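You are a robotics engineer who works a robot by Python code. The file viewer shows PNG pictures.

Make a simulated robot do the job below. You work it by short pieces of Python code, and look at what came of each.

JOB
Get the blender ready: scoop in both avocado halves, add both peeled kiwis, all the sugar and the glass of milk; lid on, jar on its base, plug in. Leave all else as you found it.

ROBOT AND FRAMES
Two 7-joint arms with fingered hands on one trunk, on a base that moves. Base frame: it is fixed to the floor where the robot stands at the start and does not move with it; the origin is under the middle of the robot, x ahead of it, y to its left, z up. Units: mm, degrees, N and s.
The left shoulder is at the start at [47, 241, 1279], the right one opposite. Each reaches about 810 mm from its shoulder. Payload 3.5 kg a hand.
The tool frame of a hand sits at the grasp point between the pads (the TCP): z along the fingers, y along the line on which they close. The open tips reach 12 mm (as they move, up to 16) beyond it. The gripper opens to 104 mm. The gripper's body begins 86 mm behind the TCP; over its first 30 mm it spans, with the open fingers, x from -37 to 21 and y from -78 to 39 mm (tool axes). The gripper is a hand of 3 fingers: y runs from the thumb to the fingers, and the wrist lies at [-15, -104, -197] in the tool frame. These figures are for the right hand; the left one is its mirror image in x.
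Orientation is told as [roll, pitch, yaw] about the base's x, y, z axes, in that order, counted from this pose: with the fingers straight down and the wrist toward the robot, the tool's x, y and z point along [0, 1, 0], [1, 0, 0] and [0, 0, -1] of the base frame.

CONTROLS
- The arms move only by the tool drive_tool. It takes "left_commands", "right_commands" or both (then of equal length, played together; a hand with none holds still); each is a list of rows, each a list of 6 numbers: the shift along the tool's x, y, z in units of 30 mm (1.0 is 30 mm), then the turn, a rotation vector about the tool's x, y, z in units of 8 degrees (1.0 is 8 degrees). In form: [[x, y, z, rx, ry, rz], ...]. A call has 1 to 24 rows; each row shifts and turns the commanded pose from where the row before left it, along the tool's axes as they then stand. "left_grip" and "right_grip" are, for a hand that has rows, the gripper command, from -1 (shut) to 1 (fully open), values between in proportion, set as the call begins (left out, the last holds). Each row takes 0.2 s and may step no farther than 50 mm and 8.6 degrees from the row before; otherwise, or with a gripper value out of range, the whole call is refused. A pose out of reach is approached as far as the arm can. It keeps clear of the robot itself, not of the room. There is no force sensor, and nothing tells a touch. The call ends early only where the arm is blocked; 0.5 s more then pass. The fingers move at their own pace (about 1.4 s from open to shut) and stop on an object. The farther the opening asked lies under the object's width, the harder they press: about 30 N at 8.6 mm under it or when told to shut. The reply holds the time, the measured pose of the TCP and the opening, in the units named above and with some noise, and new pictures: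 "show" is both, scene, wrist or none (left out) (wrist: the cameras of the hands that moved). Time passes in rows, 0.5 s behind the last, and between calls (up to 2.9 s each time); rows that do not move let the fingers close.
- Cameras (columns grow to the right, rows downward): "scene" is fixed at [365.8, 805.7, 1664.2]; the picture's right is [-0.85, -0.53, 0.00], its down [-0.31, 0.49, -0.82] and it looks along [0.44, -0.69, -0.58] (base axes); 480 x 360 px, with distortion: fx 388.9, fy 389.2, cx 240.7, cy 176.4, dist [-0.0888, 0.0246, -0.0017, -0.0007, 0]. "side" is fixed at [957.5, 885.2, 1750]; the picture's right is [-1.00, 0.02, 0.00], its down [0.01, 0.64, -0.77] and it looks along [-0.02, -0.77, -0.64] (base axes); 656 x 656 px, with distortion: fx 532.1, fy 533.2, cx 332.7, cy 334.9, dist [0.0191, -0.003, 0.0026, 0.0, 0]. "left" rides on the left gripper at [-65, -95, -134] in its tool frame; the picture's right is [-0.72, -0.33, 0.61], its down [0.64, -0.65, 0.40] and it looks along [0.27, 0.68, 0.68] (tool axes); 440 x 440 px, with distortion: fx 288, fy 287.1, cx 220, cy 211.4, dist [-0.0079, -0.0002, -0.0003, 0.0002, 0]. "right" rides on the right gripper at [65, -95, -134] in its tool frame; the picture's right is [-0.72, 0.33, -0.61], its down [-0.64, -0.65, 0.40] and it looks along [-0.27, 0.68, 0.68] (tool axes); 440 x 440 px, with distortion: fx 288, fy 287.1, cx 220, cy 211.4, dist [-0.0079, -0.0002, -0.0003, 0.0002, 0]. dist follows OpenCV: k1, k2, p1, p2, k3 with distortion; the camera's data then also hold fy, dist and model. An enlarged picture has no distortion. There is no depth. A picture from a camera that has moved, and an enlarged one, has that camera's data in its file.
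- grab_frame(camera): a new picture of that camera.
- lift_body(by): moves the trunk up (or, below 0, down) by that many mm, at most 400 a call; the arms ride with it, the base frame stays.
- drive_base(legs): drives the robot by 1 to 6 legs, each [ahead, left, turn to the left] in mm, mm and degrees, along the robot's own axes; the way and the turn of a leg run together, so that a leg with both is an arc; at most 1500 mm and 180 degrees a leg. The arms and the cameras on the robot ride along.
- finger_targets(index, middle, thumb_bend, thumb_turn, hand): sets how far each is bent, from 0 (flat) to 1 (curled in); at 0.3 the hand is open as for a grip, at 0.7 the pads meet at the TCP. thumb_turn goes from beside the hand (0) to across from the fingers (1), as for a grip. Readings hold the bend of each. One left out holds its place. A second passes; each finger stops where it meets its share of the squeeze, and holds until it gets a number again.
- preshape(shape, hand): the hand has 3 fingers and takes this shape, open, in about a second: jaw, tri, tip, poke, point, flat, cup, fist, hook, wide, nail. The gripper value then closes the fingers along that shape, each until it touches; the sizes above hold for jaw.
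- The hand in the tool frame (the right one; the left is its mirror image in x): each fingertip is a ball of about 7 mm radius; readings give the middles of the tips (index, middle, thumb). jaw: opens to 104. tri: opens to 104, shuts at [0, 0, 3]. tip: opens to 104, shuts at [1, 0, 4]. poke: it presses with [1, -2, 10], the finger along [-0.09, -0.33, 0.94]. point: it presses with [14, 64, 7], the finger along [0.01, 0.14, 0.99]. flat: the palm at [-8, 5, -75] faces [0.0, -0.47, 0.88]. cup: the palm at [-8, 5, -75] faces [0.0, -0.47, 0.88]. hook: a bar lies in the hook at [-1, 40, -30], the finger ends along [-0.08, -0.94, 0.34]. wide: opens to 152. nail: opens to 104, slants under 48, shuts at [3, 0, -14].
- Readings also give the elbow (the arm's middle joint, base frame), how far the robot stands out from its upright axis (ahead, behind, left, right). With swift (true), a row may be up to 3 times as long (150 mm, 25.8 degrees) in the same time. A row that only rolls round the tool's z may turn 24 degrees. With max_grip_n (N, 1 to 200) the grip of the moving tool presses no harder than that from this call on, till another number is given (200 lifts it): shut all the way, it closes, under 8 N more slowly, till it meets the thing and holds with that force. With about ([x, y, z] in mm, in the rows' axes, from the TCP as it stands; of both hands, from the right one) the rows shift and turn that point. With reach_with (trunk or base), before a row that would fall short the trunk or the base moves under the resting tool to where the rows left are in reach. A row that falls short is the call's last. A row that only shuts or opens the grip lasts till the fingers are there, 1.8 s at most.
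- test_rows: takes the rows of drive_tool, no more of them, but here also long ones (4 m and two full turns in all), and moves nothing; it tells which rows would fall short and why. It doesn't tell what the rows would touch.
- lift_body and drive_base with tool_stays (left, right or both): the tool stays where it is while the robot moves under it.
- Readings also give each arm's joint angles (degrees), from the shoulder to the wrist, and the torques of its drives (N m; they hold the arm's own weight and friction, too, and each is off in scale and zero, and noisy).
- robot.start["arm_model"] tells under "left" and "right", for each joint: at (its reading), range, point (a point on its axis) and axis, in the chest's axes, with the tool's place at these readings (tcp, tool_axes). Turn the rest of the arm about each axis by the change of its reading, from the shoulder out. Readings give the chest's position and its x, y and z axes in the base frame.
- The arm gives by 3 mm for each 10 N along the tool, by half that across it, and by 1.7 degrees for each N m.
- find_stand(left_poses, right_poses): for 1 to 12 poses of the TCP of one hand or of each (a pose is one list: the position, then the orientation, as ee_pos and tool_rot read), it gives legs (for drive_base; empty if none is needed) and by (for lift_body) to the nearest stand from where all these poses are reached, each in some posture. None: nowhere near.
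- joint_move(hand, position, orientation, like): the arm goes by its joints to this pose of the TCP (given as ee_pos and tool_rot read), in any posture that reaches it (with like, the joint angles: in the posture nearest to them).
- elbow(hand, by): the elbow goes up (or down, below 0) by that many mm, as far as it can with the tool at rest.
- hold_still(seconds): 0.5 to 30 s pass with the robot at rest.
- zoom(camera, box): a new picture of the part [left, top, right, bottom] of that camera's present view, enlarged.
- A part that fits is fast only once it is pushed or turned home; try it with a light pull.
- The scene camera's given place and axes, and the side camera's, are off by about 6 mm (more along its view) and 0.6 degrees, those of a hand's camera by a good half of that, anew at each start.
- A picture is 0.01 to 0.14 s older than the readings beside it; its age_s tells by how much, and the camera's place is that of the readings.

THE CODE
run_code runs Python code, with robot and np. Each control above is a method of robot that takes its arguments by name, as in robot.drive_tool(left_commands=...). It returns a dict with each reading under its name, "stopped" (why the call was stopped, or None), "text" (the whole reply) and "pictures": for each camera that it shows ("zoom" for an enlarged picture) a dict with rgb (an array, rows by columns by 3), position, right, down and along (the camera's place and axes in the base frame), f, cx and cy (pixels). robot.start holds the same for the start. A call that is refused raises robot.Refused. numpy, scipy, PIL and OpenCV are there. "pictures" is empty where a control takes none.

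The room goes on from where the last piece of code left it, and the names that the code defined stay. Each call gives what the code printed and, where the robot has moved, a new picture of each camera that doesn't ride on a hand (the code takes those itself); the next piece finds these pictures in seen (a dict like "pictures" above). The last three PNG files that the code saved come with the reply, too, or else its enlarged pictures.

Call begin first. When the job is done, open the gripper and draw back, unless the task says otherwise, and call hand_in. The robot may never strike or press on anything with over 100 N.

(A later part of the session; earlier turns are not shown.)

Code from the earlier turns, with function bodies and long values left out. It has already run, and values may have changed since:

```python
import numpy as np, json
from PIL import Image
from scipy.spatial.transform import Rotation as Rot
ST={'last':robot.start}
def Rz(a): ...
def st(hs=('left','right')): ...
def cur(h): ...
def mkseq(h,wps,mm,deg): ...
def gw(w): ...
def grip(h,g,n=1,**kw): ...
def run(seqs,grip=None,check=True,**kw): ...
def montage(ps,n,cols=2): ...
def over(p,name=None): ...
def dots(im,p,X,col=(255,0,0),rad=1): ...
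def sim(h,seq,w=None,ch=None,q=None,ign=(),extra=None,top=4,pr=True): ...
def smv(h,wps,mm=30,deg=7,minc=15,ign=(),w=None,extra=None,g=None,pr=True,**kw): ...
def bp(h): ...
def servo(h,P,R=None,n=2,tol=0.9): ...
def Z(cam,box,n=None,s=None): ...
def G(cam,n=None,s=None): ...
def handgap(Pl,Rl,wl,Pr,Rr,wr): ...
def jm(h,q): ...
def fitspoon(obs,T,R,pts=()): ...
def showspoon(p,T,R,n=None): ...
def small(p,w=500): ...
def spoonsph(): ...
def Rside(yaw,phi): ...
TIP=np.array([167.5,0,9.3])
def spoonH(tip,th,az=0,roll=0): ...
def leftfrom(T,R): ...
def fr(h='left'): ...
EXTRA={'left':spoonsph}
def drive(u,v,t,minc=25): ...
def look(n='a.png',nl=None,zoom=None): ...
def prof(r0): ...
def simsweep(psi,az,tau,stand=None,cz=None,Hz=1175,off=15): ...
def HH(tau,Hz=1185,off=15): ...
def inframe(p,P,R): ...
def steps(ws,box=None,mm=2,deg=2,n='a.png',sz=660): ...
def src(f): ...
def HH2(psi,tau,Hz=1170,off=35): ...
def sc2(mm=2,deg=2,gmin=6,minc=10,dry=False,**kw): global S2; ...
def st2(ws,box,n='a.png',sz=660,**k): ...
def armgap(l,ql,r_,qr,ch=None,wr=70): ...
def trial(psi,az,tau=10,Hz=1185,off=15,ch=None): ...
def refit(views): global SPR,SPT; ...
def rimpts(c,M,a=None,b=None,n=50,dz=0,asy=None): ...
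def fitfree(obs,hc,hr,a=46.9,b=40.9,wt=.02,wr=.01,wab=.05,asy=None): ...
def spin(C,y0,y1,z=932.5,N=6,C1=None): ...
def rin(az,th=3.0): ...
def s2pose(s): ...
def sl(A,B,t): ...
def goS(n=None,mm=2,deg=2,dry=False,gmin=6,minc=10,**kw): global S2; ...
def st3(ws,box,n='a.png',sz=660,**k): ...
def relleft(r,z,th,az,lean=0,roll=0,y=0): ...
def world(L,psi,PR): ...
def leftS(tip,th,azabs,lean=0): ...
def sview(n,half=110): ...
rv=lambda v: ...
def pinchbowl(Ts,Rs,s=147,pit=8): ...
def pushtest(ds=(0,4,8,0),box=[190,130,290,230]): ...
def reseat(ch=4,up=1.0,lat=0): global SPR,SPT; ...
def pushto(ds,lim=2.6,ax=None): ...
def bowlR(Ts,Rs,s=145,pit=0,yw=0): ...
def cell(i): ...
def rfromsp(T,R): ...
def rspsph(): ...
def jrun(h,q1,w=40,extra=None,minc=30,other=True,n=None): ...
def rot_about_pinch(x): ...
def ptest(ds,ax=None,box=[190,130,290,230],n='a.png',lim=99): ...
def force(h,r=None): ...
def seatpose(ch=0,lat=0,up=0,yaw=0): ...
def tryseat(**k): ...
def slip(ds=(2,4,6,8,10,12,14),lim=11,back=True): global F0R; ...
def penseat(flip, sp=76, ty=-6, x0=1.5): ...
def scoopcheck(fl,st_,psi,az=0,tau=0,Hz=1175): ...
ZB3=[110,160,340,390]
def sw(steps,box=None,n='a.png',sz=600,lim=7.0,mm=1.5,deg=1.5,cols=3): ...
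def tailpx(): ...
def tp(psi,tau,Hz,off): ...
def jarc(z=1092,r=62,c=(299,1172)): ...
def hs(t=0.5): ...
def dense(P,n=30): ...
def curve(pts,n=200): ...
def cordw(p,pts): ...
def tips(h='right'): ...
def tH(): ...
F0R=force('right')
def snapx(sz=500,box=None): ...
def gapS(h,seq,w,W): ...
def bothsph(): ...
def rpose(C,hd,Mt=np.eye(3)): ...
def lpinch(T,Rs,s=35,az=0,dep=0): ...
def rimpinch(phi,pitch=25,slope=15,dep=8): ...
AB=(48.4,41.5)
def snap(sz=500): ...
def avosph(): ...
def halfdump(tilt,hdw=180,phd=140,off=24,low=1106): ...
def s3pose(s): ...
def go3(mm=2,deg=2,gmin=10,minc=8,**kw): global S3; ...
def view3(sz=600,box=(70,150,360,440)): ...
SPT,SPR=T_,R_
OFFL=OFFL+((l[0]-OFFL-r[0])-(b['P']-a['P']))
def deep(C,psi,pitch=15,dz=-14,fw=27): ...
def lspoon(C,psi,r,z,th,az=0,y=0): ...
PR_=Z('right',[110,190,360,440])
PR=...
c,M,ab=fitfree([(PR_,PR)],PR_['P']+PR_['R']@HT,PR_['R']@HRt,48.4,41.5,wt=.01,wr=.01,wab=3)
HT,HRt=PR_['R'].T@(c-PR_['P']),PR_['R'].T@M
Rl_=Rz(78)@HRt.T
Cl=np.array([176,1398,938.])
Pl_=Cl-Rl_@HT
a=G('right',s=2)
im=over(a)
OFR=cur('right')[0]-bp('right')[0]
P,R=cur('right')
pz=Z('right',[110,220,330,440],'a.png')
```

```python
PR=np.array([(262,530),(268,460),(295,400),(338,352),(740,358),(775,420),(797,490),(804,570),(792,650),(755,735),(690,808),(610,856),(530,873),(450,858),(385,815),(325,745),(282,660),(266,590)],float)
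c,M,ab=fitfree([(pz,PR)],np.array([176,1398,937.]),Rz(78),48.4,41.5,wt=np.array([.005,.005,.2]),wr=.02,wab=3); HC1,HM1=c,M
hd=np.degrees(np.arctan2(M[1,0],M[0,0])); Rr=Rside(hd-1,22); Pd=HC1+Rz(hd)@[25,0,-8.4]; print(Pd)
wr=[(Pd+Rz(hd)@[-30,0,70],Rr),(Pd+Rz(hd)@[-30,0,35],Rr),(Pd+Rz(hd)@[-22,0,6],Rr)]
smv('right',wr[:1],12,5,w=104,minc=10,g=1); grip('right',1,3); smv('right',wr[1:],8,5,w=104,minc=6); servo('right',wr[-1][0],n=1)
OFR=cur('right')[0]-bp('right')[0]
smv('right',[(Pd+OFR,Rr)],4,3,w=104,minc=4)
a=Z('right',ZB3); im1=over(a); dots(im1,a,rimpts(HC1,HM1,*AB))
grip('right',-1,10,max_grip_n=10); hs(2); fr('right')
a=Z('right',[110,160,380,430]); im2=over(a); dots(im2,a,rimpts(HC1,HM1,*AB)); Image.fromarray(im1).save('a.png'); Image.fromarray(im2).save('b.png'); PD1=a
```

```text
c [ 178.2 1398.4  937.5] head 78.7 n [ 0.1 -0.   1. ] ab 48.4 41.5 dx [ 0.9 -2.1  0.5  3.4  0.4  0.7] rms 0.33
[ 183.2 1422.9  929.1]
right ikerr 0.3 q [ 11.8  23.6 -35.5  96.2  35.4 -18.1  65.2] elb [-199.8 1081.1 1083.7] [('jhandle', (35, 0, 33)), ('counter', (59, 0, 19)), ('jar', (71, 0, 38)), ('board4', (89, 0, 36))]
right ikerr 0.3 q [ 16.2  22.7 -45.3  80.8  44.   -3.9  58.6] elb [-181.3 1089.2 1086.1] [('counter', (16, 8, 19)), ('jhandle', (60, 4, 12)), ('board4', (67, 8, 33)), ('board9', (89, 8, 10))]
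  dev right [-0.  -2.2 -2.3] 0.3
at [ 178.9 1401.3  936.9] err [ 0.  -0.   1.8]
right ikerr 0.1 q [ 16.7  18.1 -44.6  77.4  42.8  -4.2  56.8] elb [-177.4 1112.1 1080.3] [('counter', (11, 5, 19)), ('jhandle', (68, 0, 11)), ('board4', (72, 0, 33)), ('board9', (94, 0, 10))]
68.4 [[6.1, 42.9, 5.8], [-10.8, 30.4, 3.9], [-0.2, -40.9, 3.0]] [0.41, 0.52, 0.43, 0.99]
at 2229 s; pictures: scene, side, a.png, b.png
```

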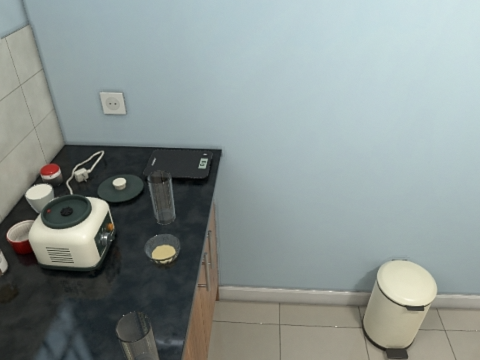

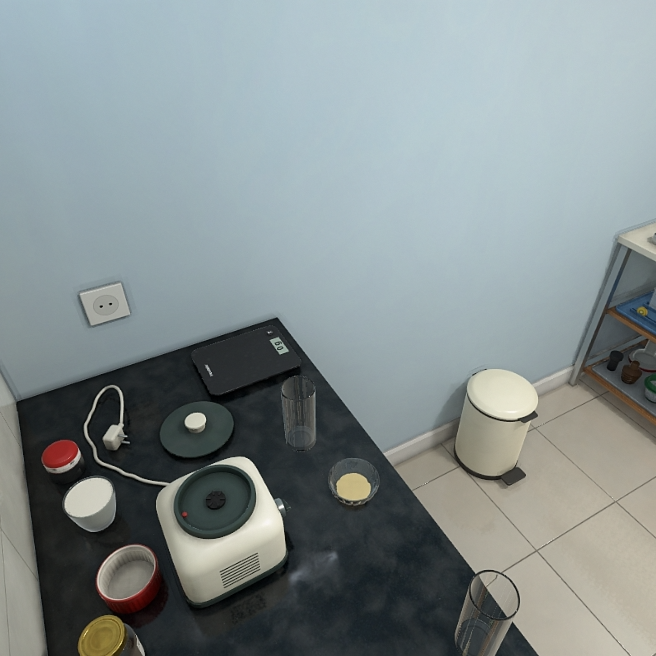

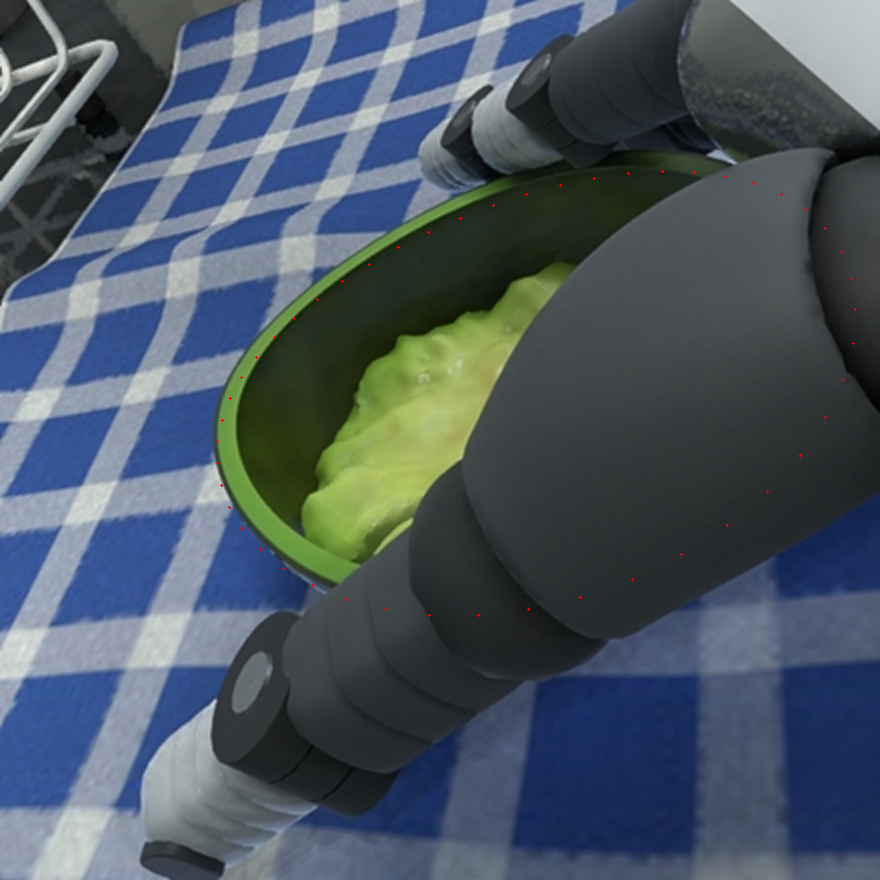

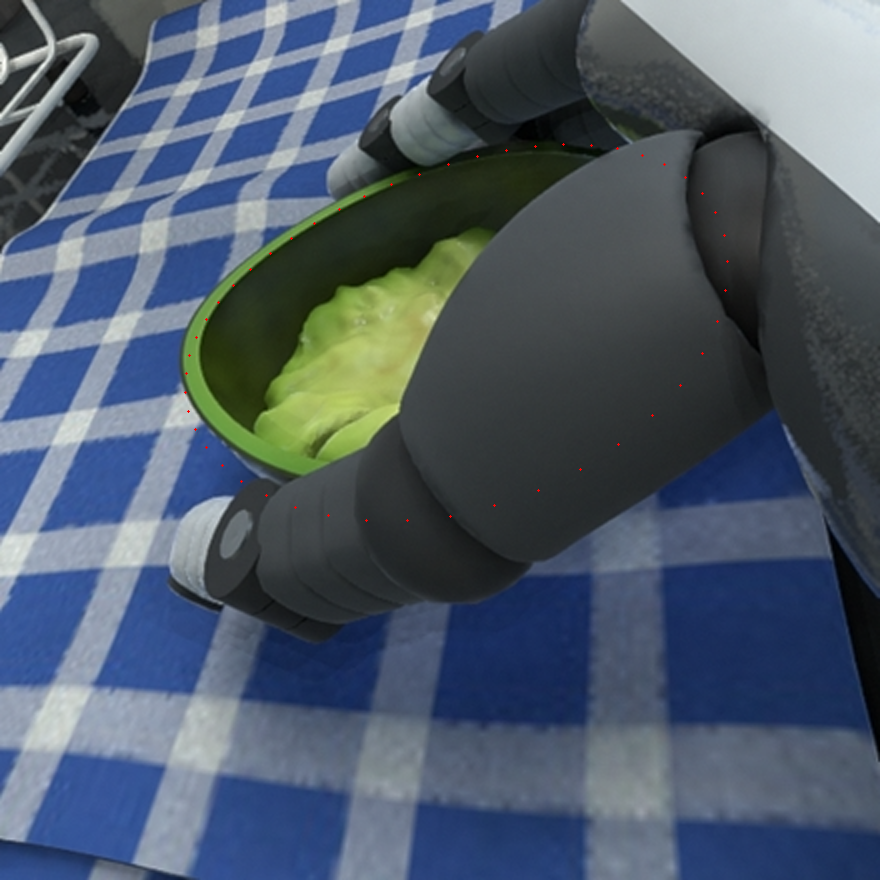

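```python
PR=np.array([(180,360),(186,325),(210,290),(260,250),(320,210),(390,175),(460,152),(530,142),(590,146),(188,400),(210,430),(250,460),(290,477)],float)
c,M,ab=fitfree([(PD1,PR)],HC1,HM1,48.4,41.5,wt=np.array([.02,.02,.5]),wr=.05,wab=3); HC1,HM1=c,M
HT,HRt=PD1['R'].T@(c-PD1['P']),PD1['R'].T@M; print(tH())
def s4pose(s):
    tip=Rz(s['az'])@[s['r'],s['y'],s['z']]; _,R=spoonH(tip,s['th'],s['az'],0); R=R@Rz(s.get('lean',0)); T=tip-R@TIP
    P,Rl=leftfrom(HC1+HM1@T,HM1@R); return P+OFFL,Rl
def go4(mm=2,deg=2,gmin=8,minc=10,**kw):
    global S4
    s1=dict(S4); s1.update(kw); l1=s4pose(s1); l0=cur('left'); tp_=SPT+SPR@TIP; a0,a1=l0[0]+l0[1]@tp_,l1[0]+l1[1]@tp_
    n=int(max(1,np.ceil(np.linalg.norm(a1-a0)/mm),np.ceil(np.degrees(np.linalg.norm(Rot.from_matrix(l0[1].T@l1[1]).as_rotvec()))/deg)))
    L=[(a0+(a1-a0)*i/n-sl(l0[1],l1[1],i/n)@tp_,sl(l0[1],l1[1],i/n)) for i in range(1,n+1)]
    g=min(handgap(*l,0,*cur('right'),60)[0] for l in L); e1,b1,q=sim('left',L,w=0,pr=False); print('gap',g,b1[0],round(e1,1),round(jm('left',q)))
    if g<gmin or b1[0][1][0]<minc or e1>2: raise RuntimeError('close')
    run({'left':L}); S4=s1
def view4(sz=600,box=(90,150,320,380)):
    b=Z('left',[60,180,310,430]); T=b['P']+b['R']@SPT; R=b['R']@SPR; p=Z('right',list(box))
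    im=showspoon(p,T,R); dots(im,p,rimpts(HC1,HM1,*AB),(0,0,255),2); im2=showspoon(b,T,R); dots(im2,b,rimpts(HC1,HM1,*AB),(0,0,255),2)
    print('tip',HM1.T@(T+R@TIP-HC1),'FL',(R.T@(force('left')-F0L)).round(1),'FR',(HM1.T@-(force('right')-F0R)).round(1),ST['last']['right_fingertips'])
    return small(im,sz),small(im2,sz)
OFFL=np.zeros(3); S4=dict(az=-10,r=45,y=6,z=90,th=10)
l=s4pose(S4); print(cur('left')[0],l[0]); sq=mkseq('left',[l],15,4); print(min(handgap(*x,0,*cur('right'),60)[0] for x in sq))
smv('left',[l],15,4,w=0,extra=spoonsph(),minc=20)
go4(mm=6,deg=3,r=40,z=14,th=-6); hs(); OFFL=OFFL+(s4pose(S4)[0]-OFFL-bp('left')[0]); go4(z=12); print(OFFL); st(['left'])
B1=G('left'); PA1=Z('right',[60,140,260,340],'a.png'); PL1=Z('left',[75,195,295,415],'b.png')
```

```text
c [ 182.5 1399.6  937.1] head 81.1 n [ 0.1 -0.   1. ] ab 48.4 41.5 dx [ 2.  -3.9 -0.2  1.6 -2.3  2.6] rms 0.32
[array([ 28.5, -40.5,  -1.8]), array([ 20.6, -28.9, -17.6]), array([ 28.2,  42.7, -14.1])]
[ 262.4 1511.2 1348.3] [ 213.4 1461.5 1162.9]
98.3
left ikerr 0.0 q [ 33.7   2.  -61.7 102.  133.2  98.1  -9.8] elb [-103.4 1653.2 1108.3] [('rack2', (117, 12, 48)), ('rackb0', (121, 8, 58)), ('rack3', (121, 9, 49)), ('rack1', (123, 12, 48))]
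gap 7.8 ('rack0', (101, 12, 10)) 0.2 20
Traceback (most recent call last):
  File "code494", line 23, in <module>
    go4(mm=6,deg=3,r=40,z=14,th=-6); hs(); OFFL=OFFL+(s4pose(S4)[0]-OFFL-bp('left')[0]); go4(z=12); print(OFFL); st(['left'])
    ~~~^^^^^^^^^^^^^^^^^^^^^^^^^^^^
  File "code494", line 13, in go4
    if g<gmin or b1[0][1][0]<minc or e1>2: raise RuntimeError('close')
                                           ^^^^^^^^^^^^^^^^^^^^^^^^^^^
RuntimeError: close
at 2232 s; pictures: scene, side
```

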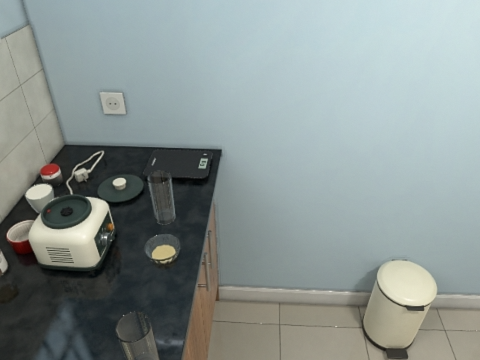

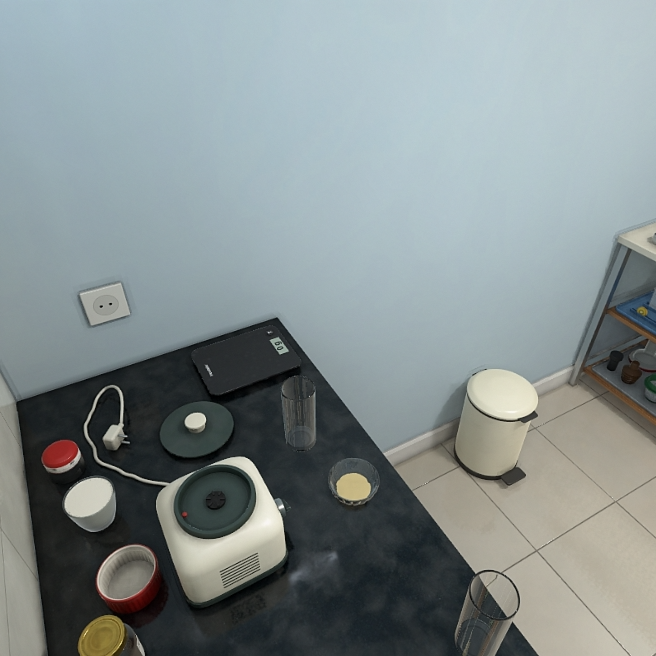

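```python
for az in (-10,-18,-25):
    print(az,[round(handgap(*s4pose(dict(az=az,r=r_,y=8,z=z_,th=th)),0,*cur('right'),60)[0]) for r_,z_,th in ((40,12,-4),(40,-5,-6),(36,-16,-6),(30,-24,3),(20,-29,18),(5,-31,38))])
go4(mm=6,deg=3,az=-20,y=10,r=38,z=14,th=-2); hs(); OFFL=OFFL+(s4pose(S4)[0]-OFFL-bp('left')[0]); go4(z=12); print(OFFL); st(['left'])
B1=G('left'); PA1=Z('right',[60,140,260,340],'a.png'); PL1=Z('left',[75,195,295,415],'b.png')
```

```text
-10 [12, 3, -2, 10, 31, 62]
-18 [31, 22, 18, 29, 50, 74]
-25 [47, 39, 36, 46, 68, 71]
gap 39.7 ('rack1', (85, 12, 10)) 0.2 30
gap 39.4 ('rack1', (84, 0, 10)) 0.0 29
[-0.5  0.1  0.8]
t 2236.4 base [-304.8 1424.3    0.2] chest [-291.8 1426.4 1358.7] trunk [-454.0, 300.0]
left [ 198.5 1431.7 1087.4] rpy [-86.1   7.4  66.6] w 0.0 jaw q [ 30.7   7.1 -72.2  93.5 127.2  86.2  -2.4] elb [-121.7 1680.3 1095.9]
at 2236 s; pictures: scene, side, a.png, b.png
```

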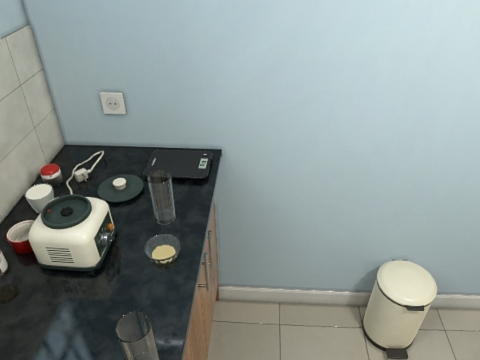

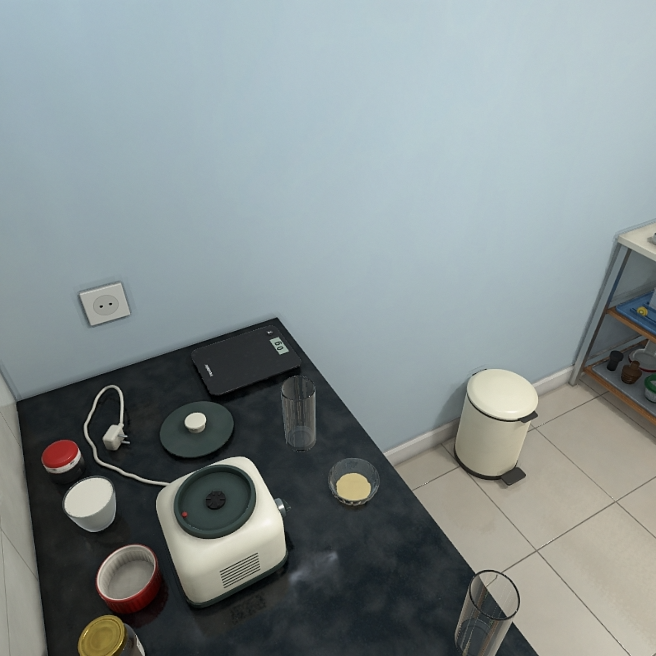

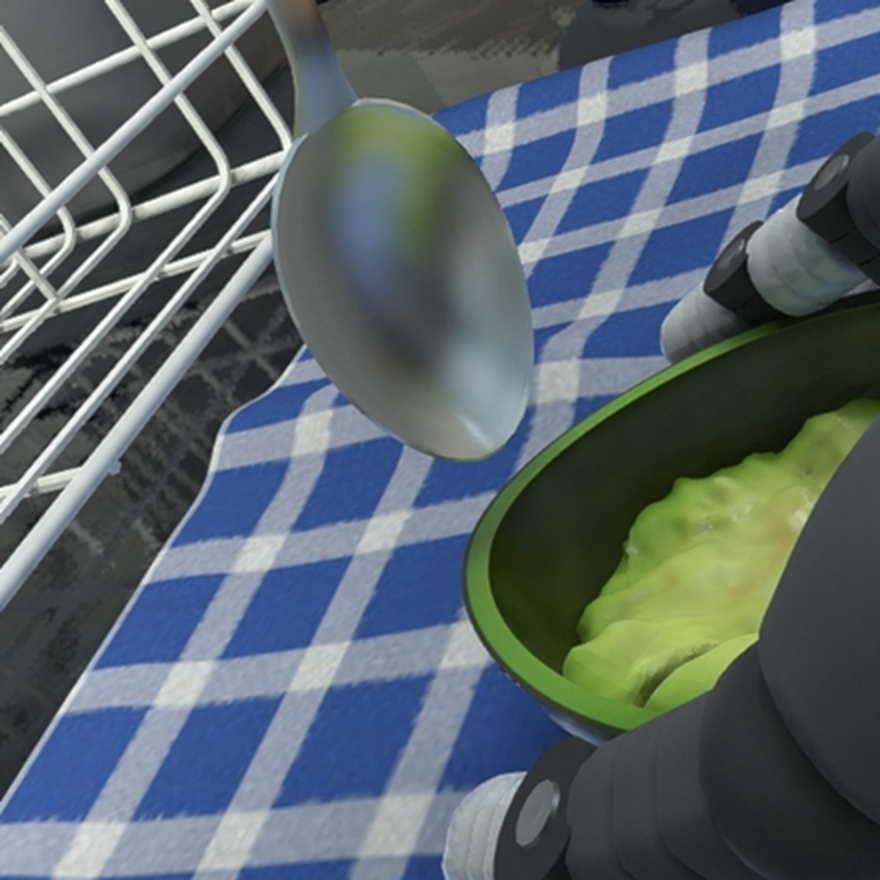

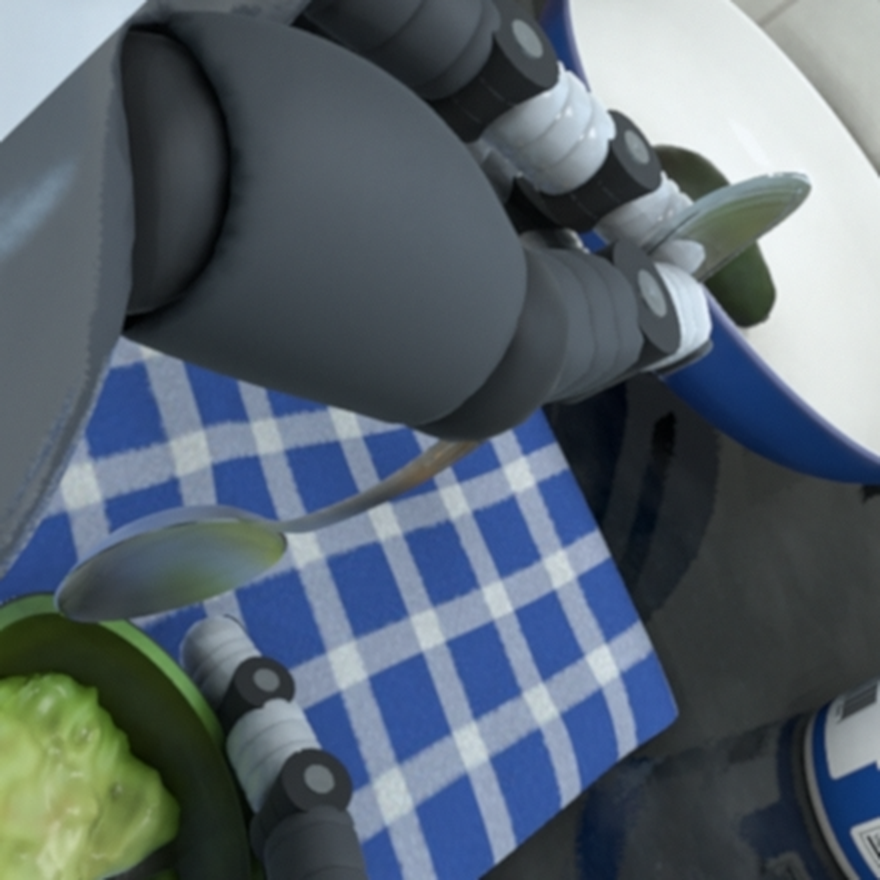

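```python
PTa=np.array([(370,98),(420,108),(465,150),(505,215),(528,295),(532,370),(518,430),(490,458),(455,461),(410,445),(350,400),(300,335),(274,260),(276,190),(295,110),(290,55),(272,8),(345,70),(322,15)],float)
PTl=np.array([(55,600),(70,619),(120,622),(180,608),(245,584),(283,553),(72,568),(130,537),(210,522),(330,508),(380,483),(430,450),(345,520),(410,488),(460,458),(690,208),(730,186),(775,174),(785,217),(750,246),(715,274)],float)
obs=[(inframe(PA1,B1['P'],B1['R']),PTa),(inframe(PL1,PL1['P'],PL1['R']),PTl)]
T_,R_,e=fitspoon(obs,SPT,SPR,pts=[(obs[1][0],0,809,183)]); print(e,T_,T_+R_@TIP,'old',SPT,SPT+SPR@TIP); SPT,SPR=T_,R_
go4(r=38,z=4,th=-4); hs(); F0L=force('left'); F0R=force('right')
ims=[]
for s in (dict(r=37,z=-6,th=-6),dict(r=35,z=-14,th=-6),dict(r=31,z=-21,th=-2)):
    go4(**s); ims+=list(view4(600))
montage(ims[0::2]+ims[1::2],'a.png',3)
```

```text
0.46469390196776506 [-30.1   1.1  10.1] [136.3  16.7  -4.3] old [-30.5  -0.9   6.6] [136.   18.7   0.7]
gap 34.1 ('rack1', (82, 4, 10)) 0.2 30
gap 29.0 ('rack0', (82, 0, 10)) 0.0 30
tip [38.  -2.3 -6. ] FL [0.3 0.1 0.3] FR [ 1.6 -2.1 -1.1] [[5.8, 43.2, 6.4], [-10.9, 31.3, 5.7], [0.0, -43.0, 4.4]]
gap 27.6 ('rack0', (81, 3, 10)) 0.0 30
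  dev left [-0.2 -0.7 -3. ] 0.3
tip [ 35.5  -1.8 -15.5] FL [0.3 0.2 0.3] FR [ 1.6 -2.6 -1.7] [[5.8, 43.2, 6.4], [-11.2, 30.0, 5.0], [-0.6, -40.8, 3.1]]
gap 28.2 ('rack0', (76, 4, 10)) 0.0 30
tip [ 31.8   1.3 -20.9] FL [ 1.8 -0.5  0. ] FR [-0.5  0.3 -1.2] [[5.8, 43.2, 6.4], [-11.2, 30.0, 5.0], [-0.6, -40.8, 3.1]]
at 2243 s; pictures: scene, side, a.png
```

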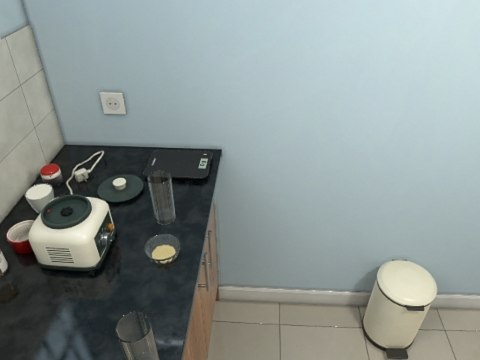

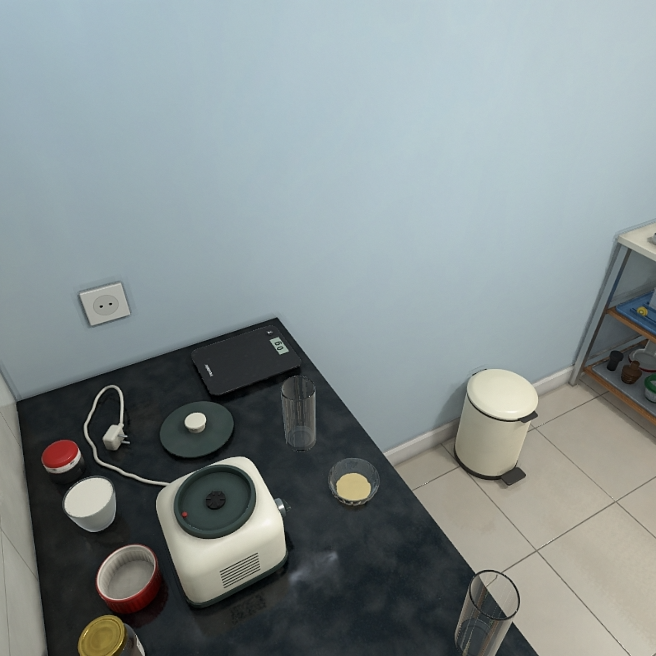

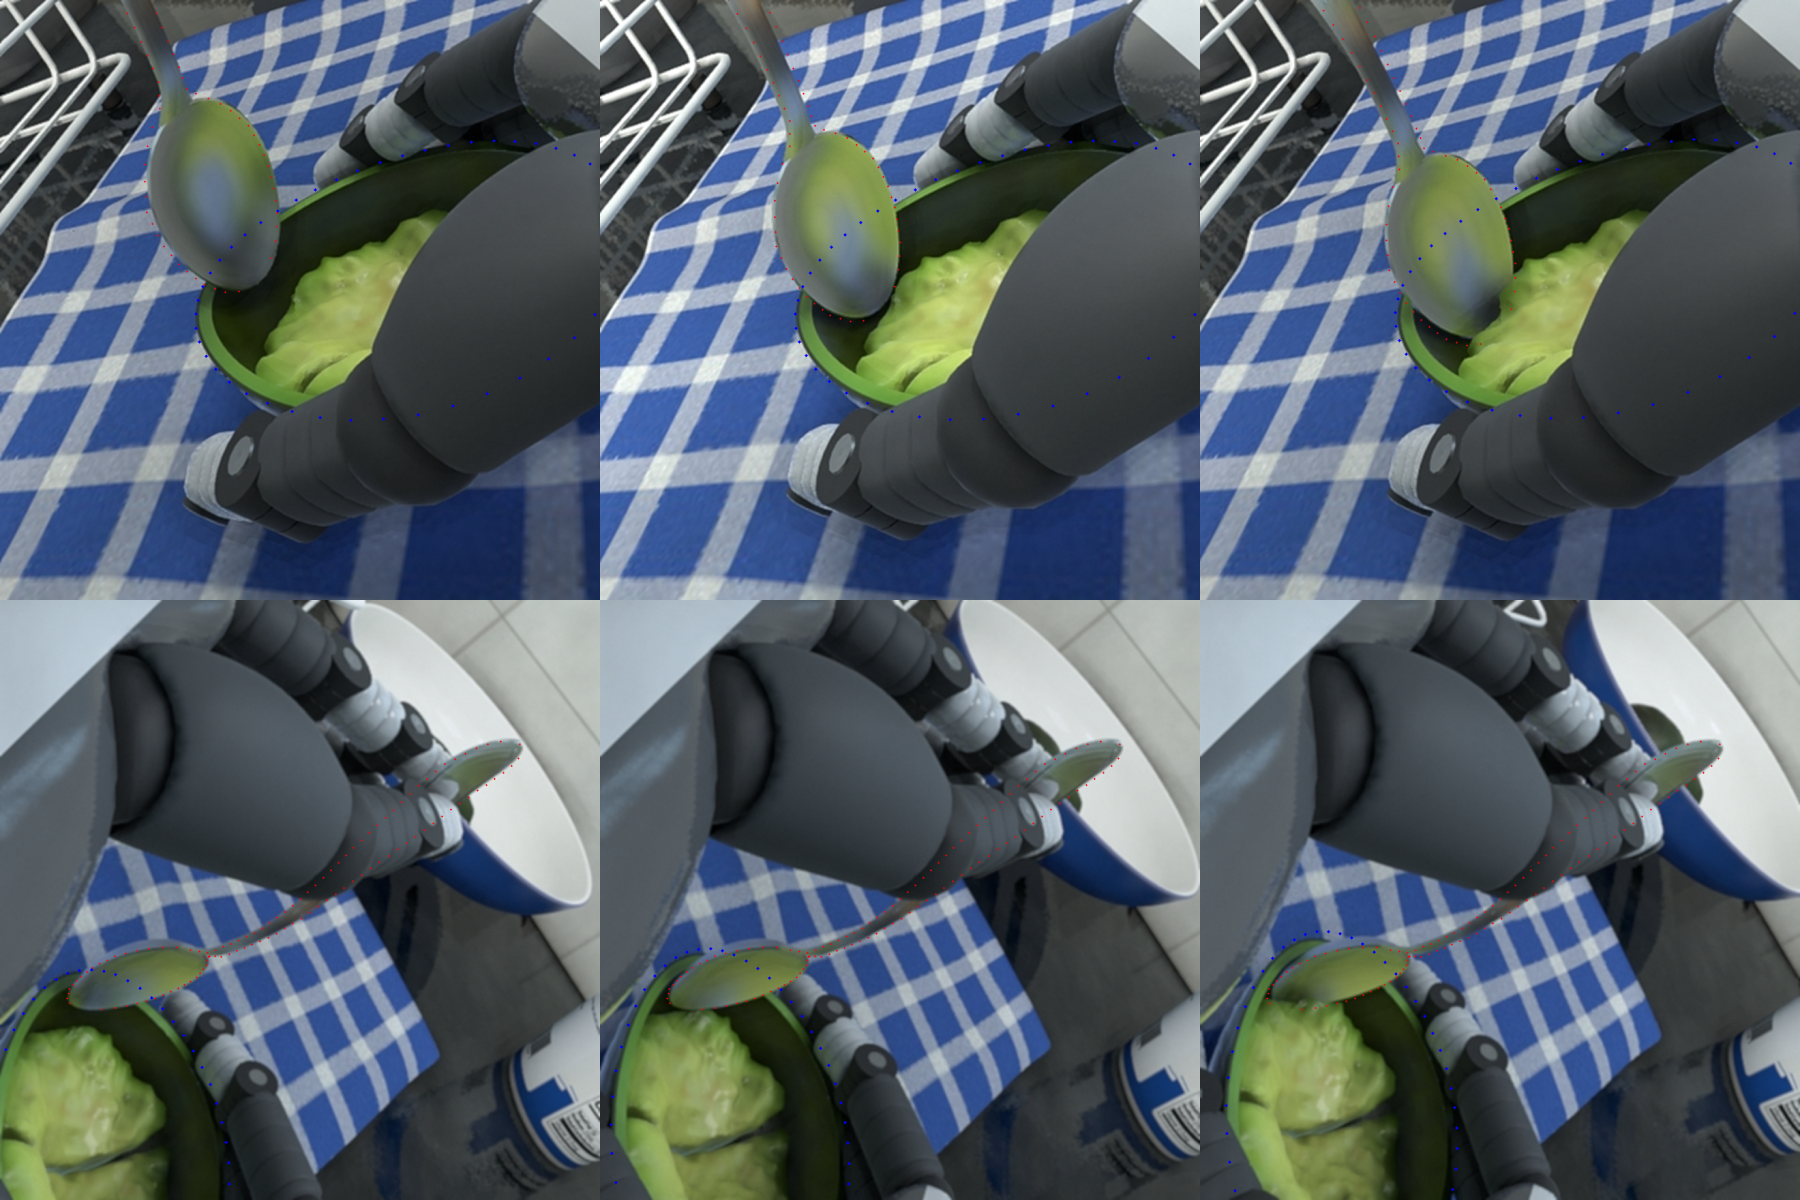

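```python
ims=[]
for s in (dict(r=27,z=-25,th=7,y=8),dict(r=22,z=-28,th=16,y=6),dict(r=16,z=-30,th=25,y=4)):
    go4(mm=1.5,deg=1.5,**s); ims+=list(view4(600))
montage(ims[0::2]+ims[1::2],'a.png',3)
```

```text
gap 32.2 ('rack1', (63, 5, 10)) 0.1 31
tip [ 28.3  -0.8 -23.8] FL [ 3.9 -0.7 -0.1] FR [ 0.6 -1.2 -2.4] [[7.2, 41.6, 5.4], [-10.4, 31.1, 4.6], [-0.6, -40.8, 3.1]]
gap 43.1 ('rack1', (53, 5, 10)) 0.1 31
tip [ 23.4  -0.9 -26.8] FL [ 5.  -2.6  0.5] FR [ 1.6 -1.8 -4.3] [[7.2, 41.6, 5.4], [-10.4, 31.1, 4.6], [-0.6, -40.8, 3.1]]
gap 53.2 ('rack1', (40, 6, 0)) 0.1 25
tip [ 17.   -0.2 -29. ] FL [ 4.5 -1.8 -0.9] FR [ 0.5 -1.3 -2.4] [[5.9, 41.7, 5.3], [-10.0, 30.7, 4.9], [-0.6, -40.8, 3.1]]
at 2248 s; pictures: scene, side, a.png
```

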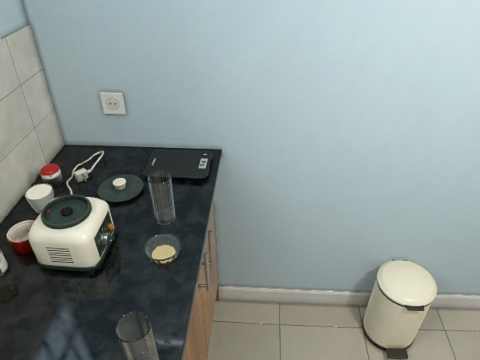

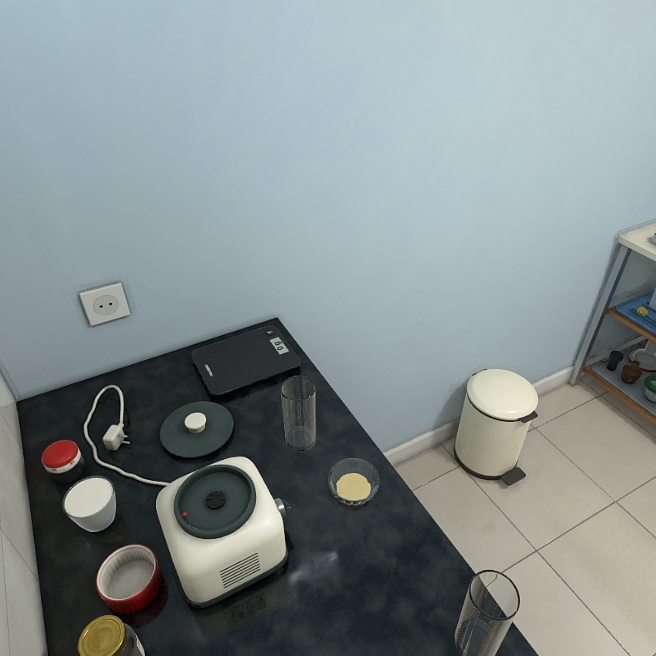

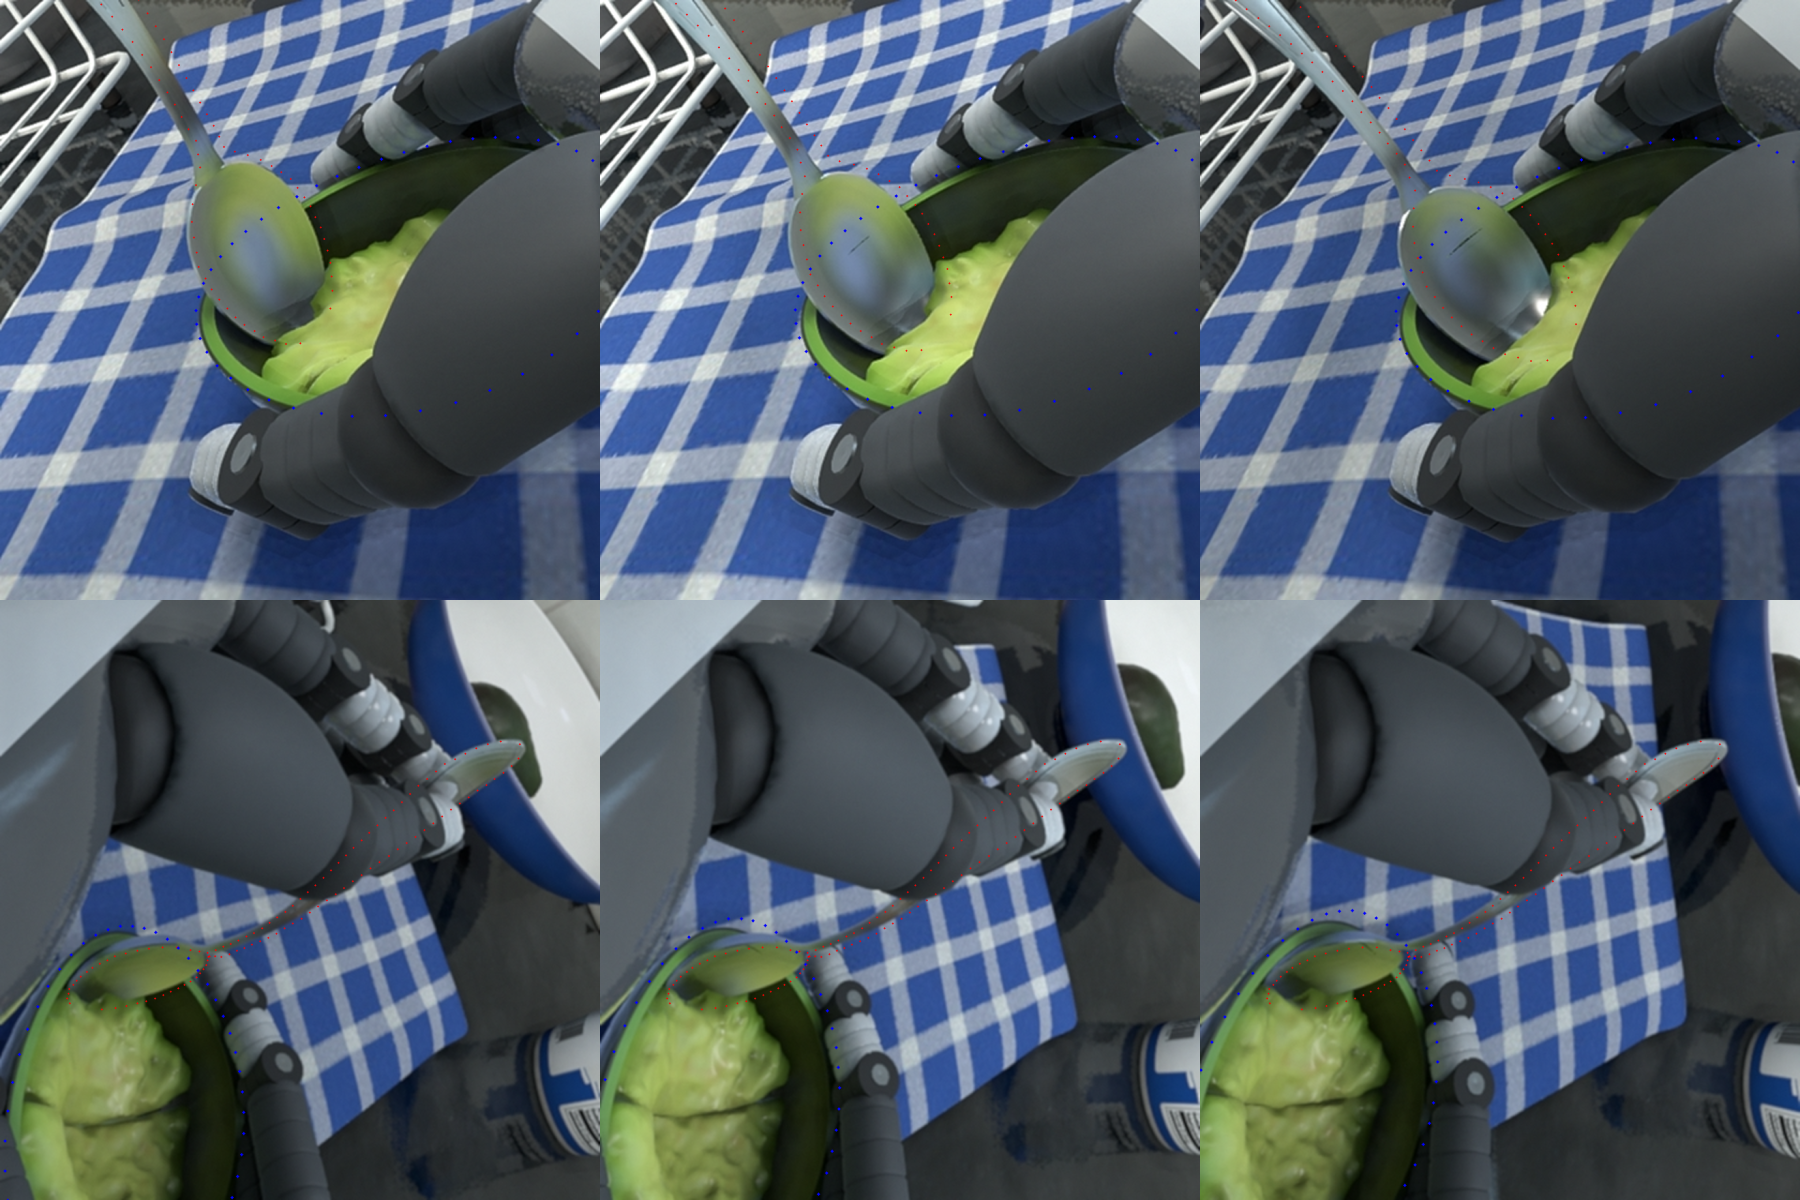

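```python
ims=[]
for s in (dict(r=9,z=-31,th=33,y=3,az=-16),dict(r=1,z=-32,th=41,y=2,az=-12),dict(r=-7,z=-31.5,th=48,y=1,az=-8)):
    go4(mm=1.5,deg=1.5,**s); ims+=list(view4(600))
montage(ims[0::2]+ims[1::2],'a.png',3); st(['left'])
```

```text
gap 61.3 ('rack1', (36, 5, 0)) 0.1 22
tip [ 10.7   0.  -28.5] FL [ 7.3 -3.  -1. ] FR [ 2.5 -2.8 -2.5] [[5.9, 41.7, 5.3], [-11.1, 31.6, 4.3], [-0.6, -40.8, 3.1]]
gap 61.1 ('rack1', (34, 3, 0)) 0.1 19
  dev left [0.  4.3 2.2] 0.3
tip [  5.5   1.9 -29.5] FL [ 9.1 -6.3  1. ] FR [ 0.3 -2.1 -3.1] [[6.0, 34.7, 3.7], [-11.1, 27.4, 5.2], [0.8, -35.1, 1.4]]
gap 59.4 ('rack1', (35, 1, 0)) 0.1 18
  dev left [2.  4.7 4. ] 0.5
tip [ -1.8   0.3 -27.5] FL [10.6 -6.4 -0.2] FR [-2.2 -1.6 -3.9] [[4.9, 32.2, 4.3], [-11.7, 26.0, 4.9], [1.1, -33.9, 2.0]]
t 2253.1 base [-304.8 1424.3    0.2] chest [-293.8 1427.8 1360.3] trunk [-454.0, 300.0]
left [ 208.8 1496.8 1002.5] rpy [-83.1  54.3  85.1] w 0.0 jaw q [ 20.4   6.9 -53.9  93.2 145.7  77.1  27.1] elb [-164.7 1681.6 1077.5]
at 2253 s; pictures: scene, side, a.png
```

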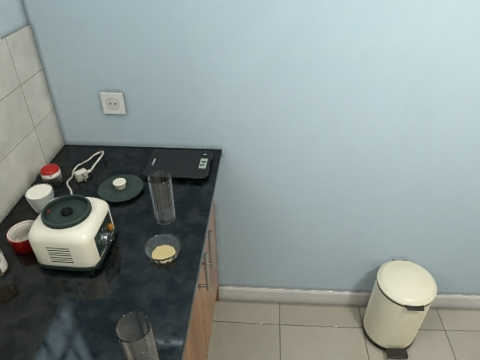

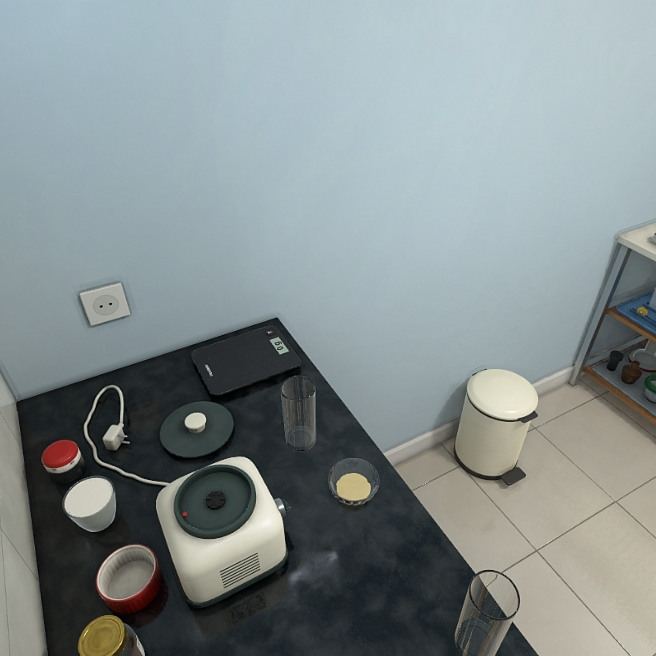

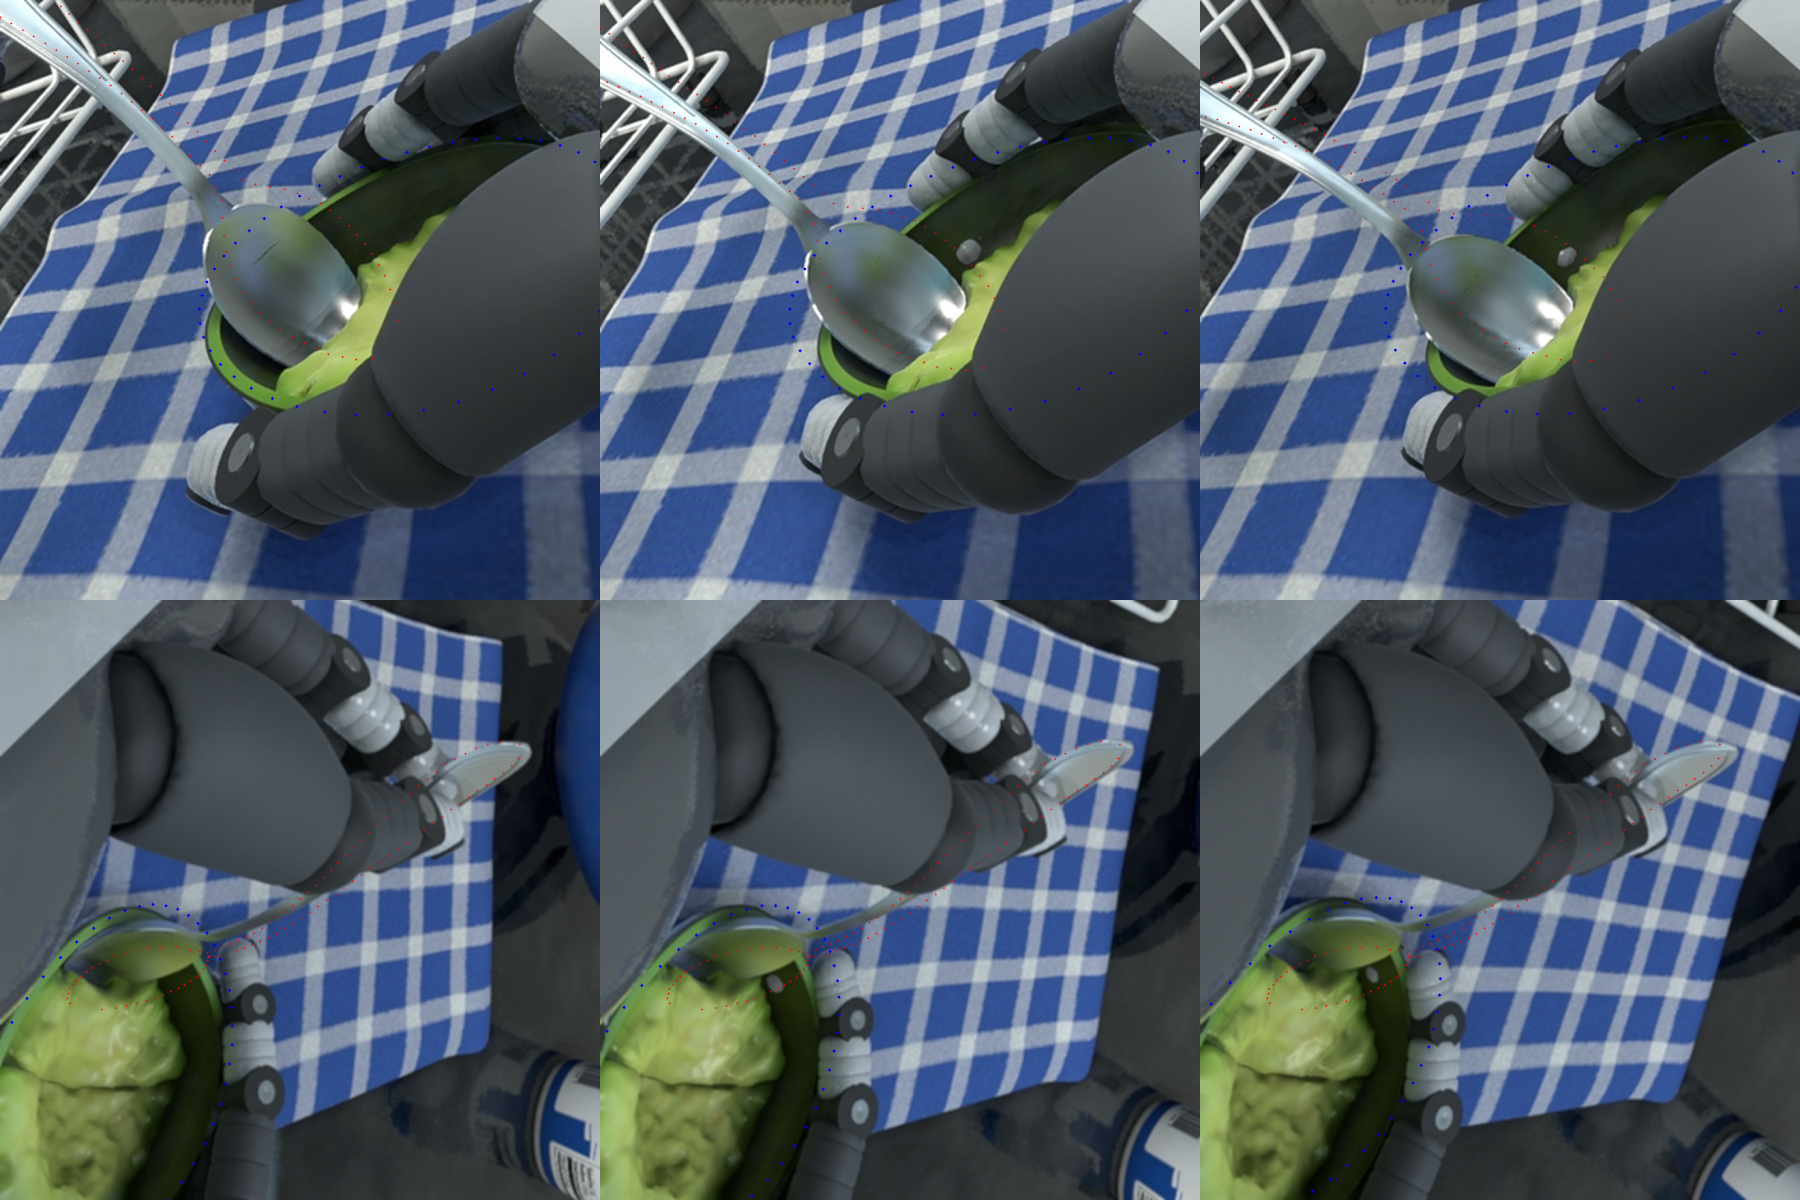

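```python
B1=G('left'); PA1=Z('right',[90,150,320,380],'a.png'); PL1=Z('left',[30,170,300,440],'b.png')
```

```text
at 2254 s; pictures: a.png, b.png
```

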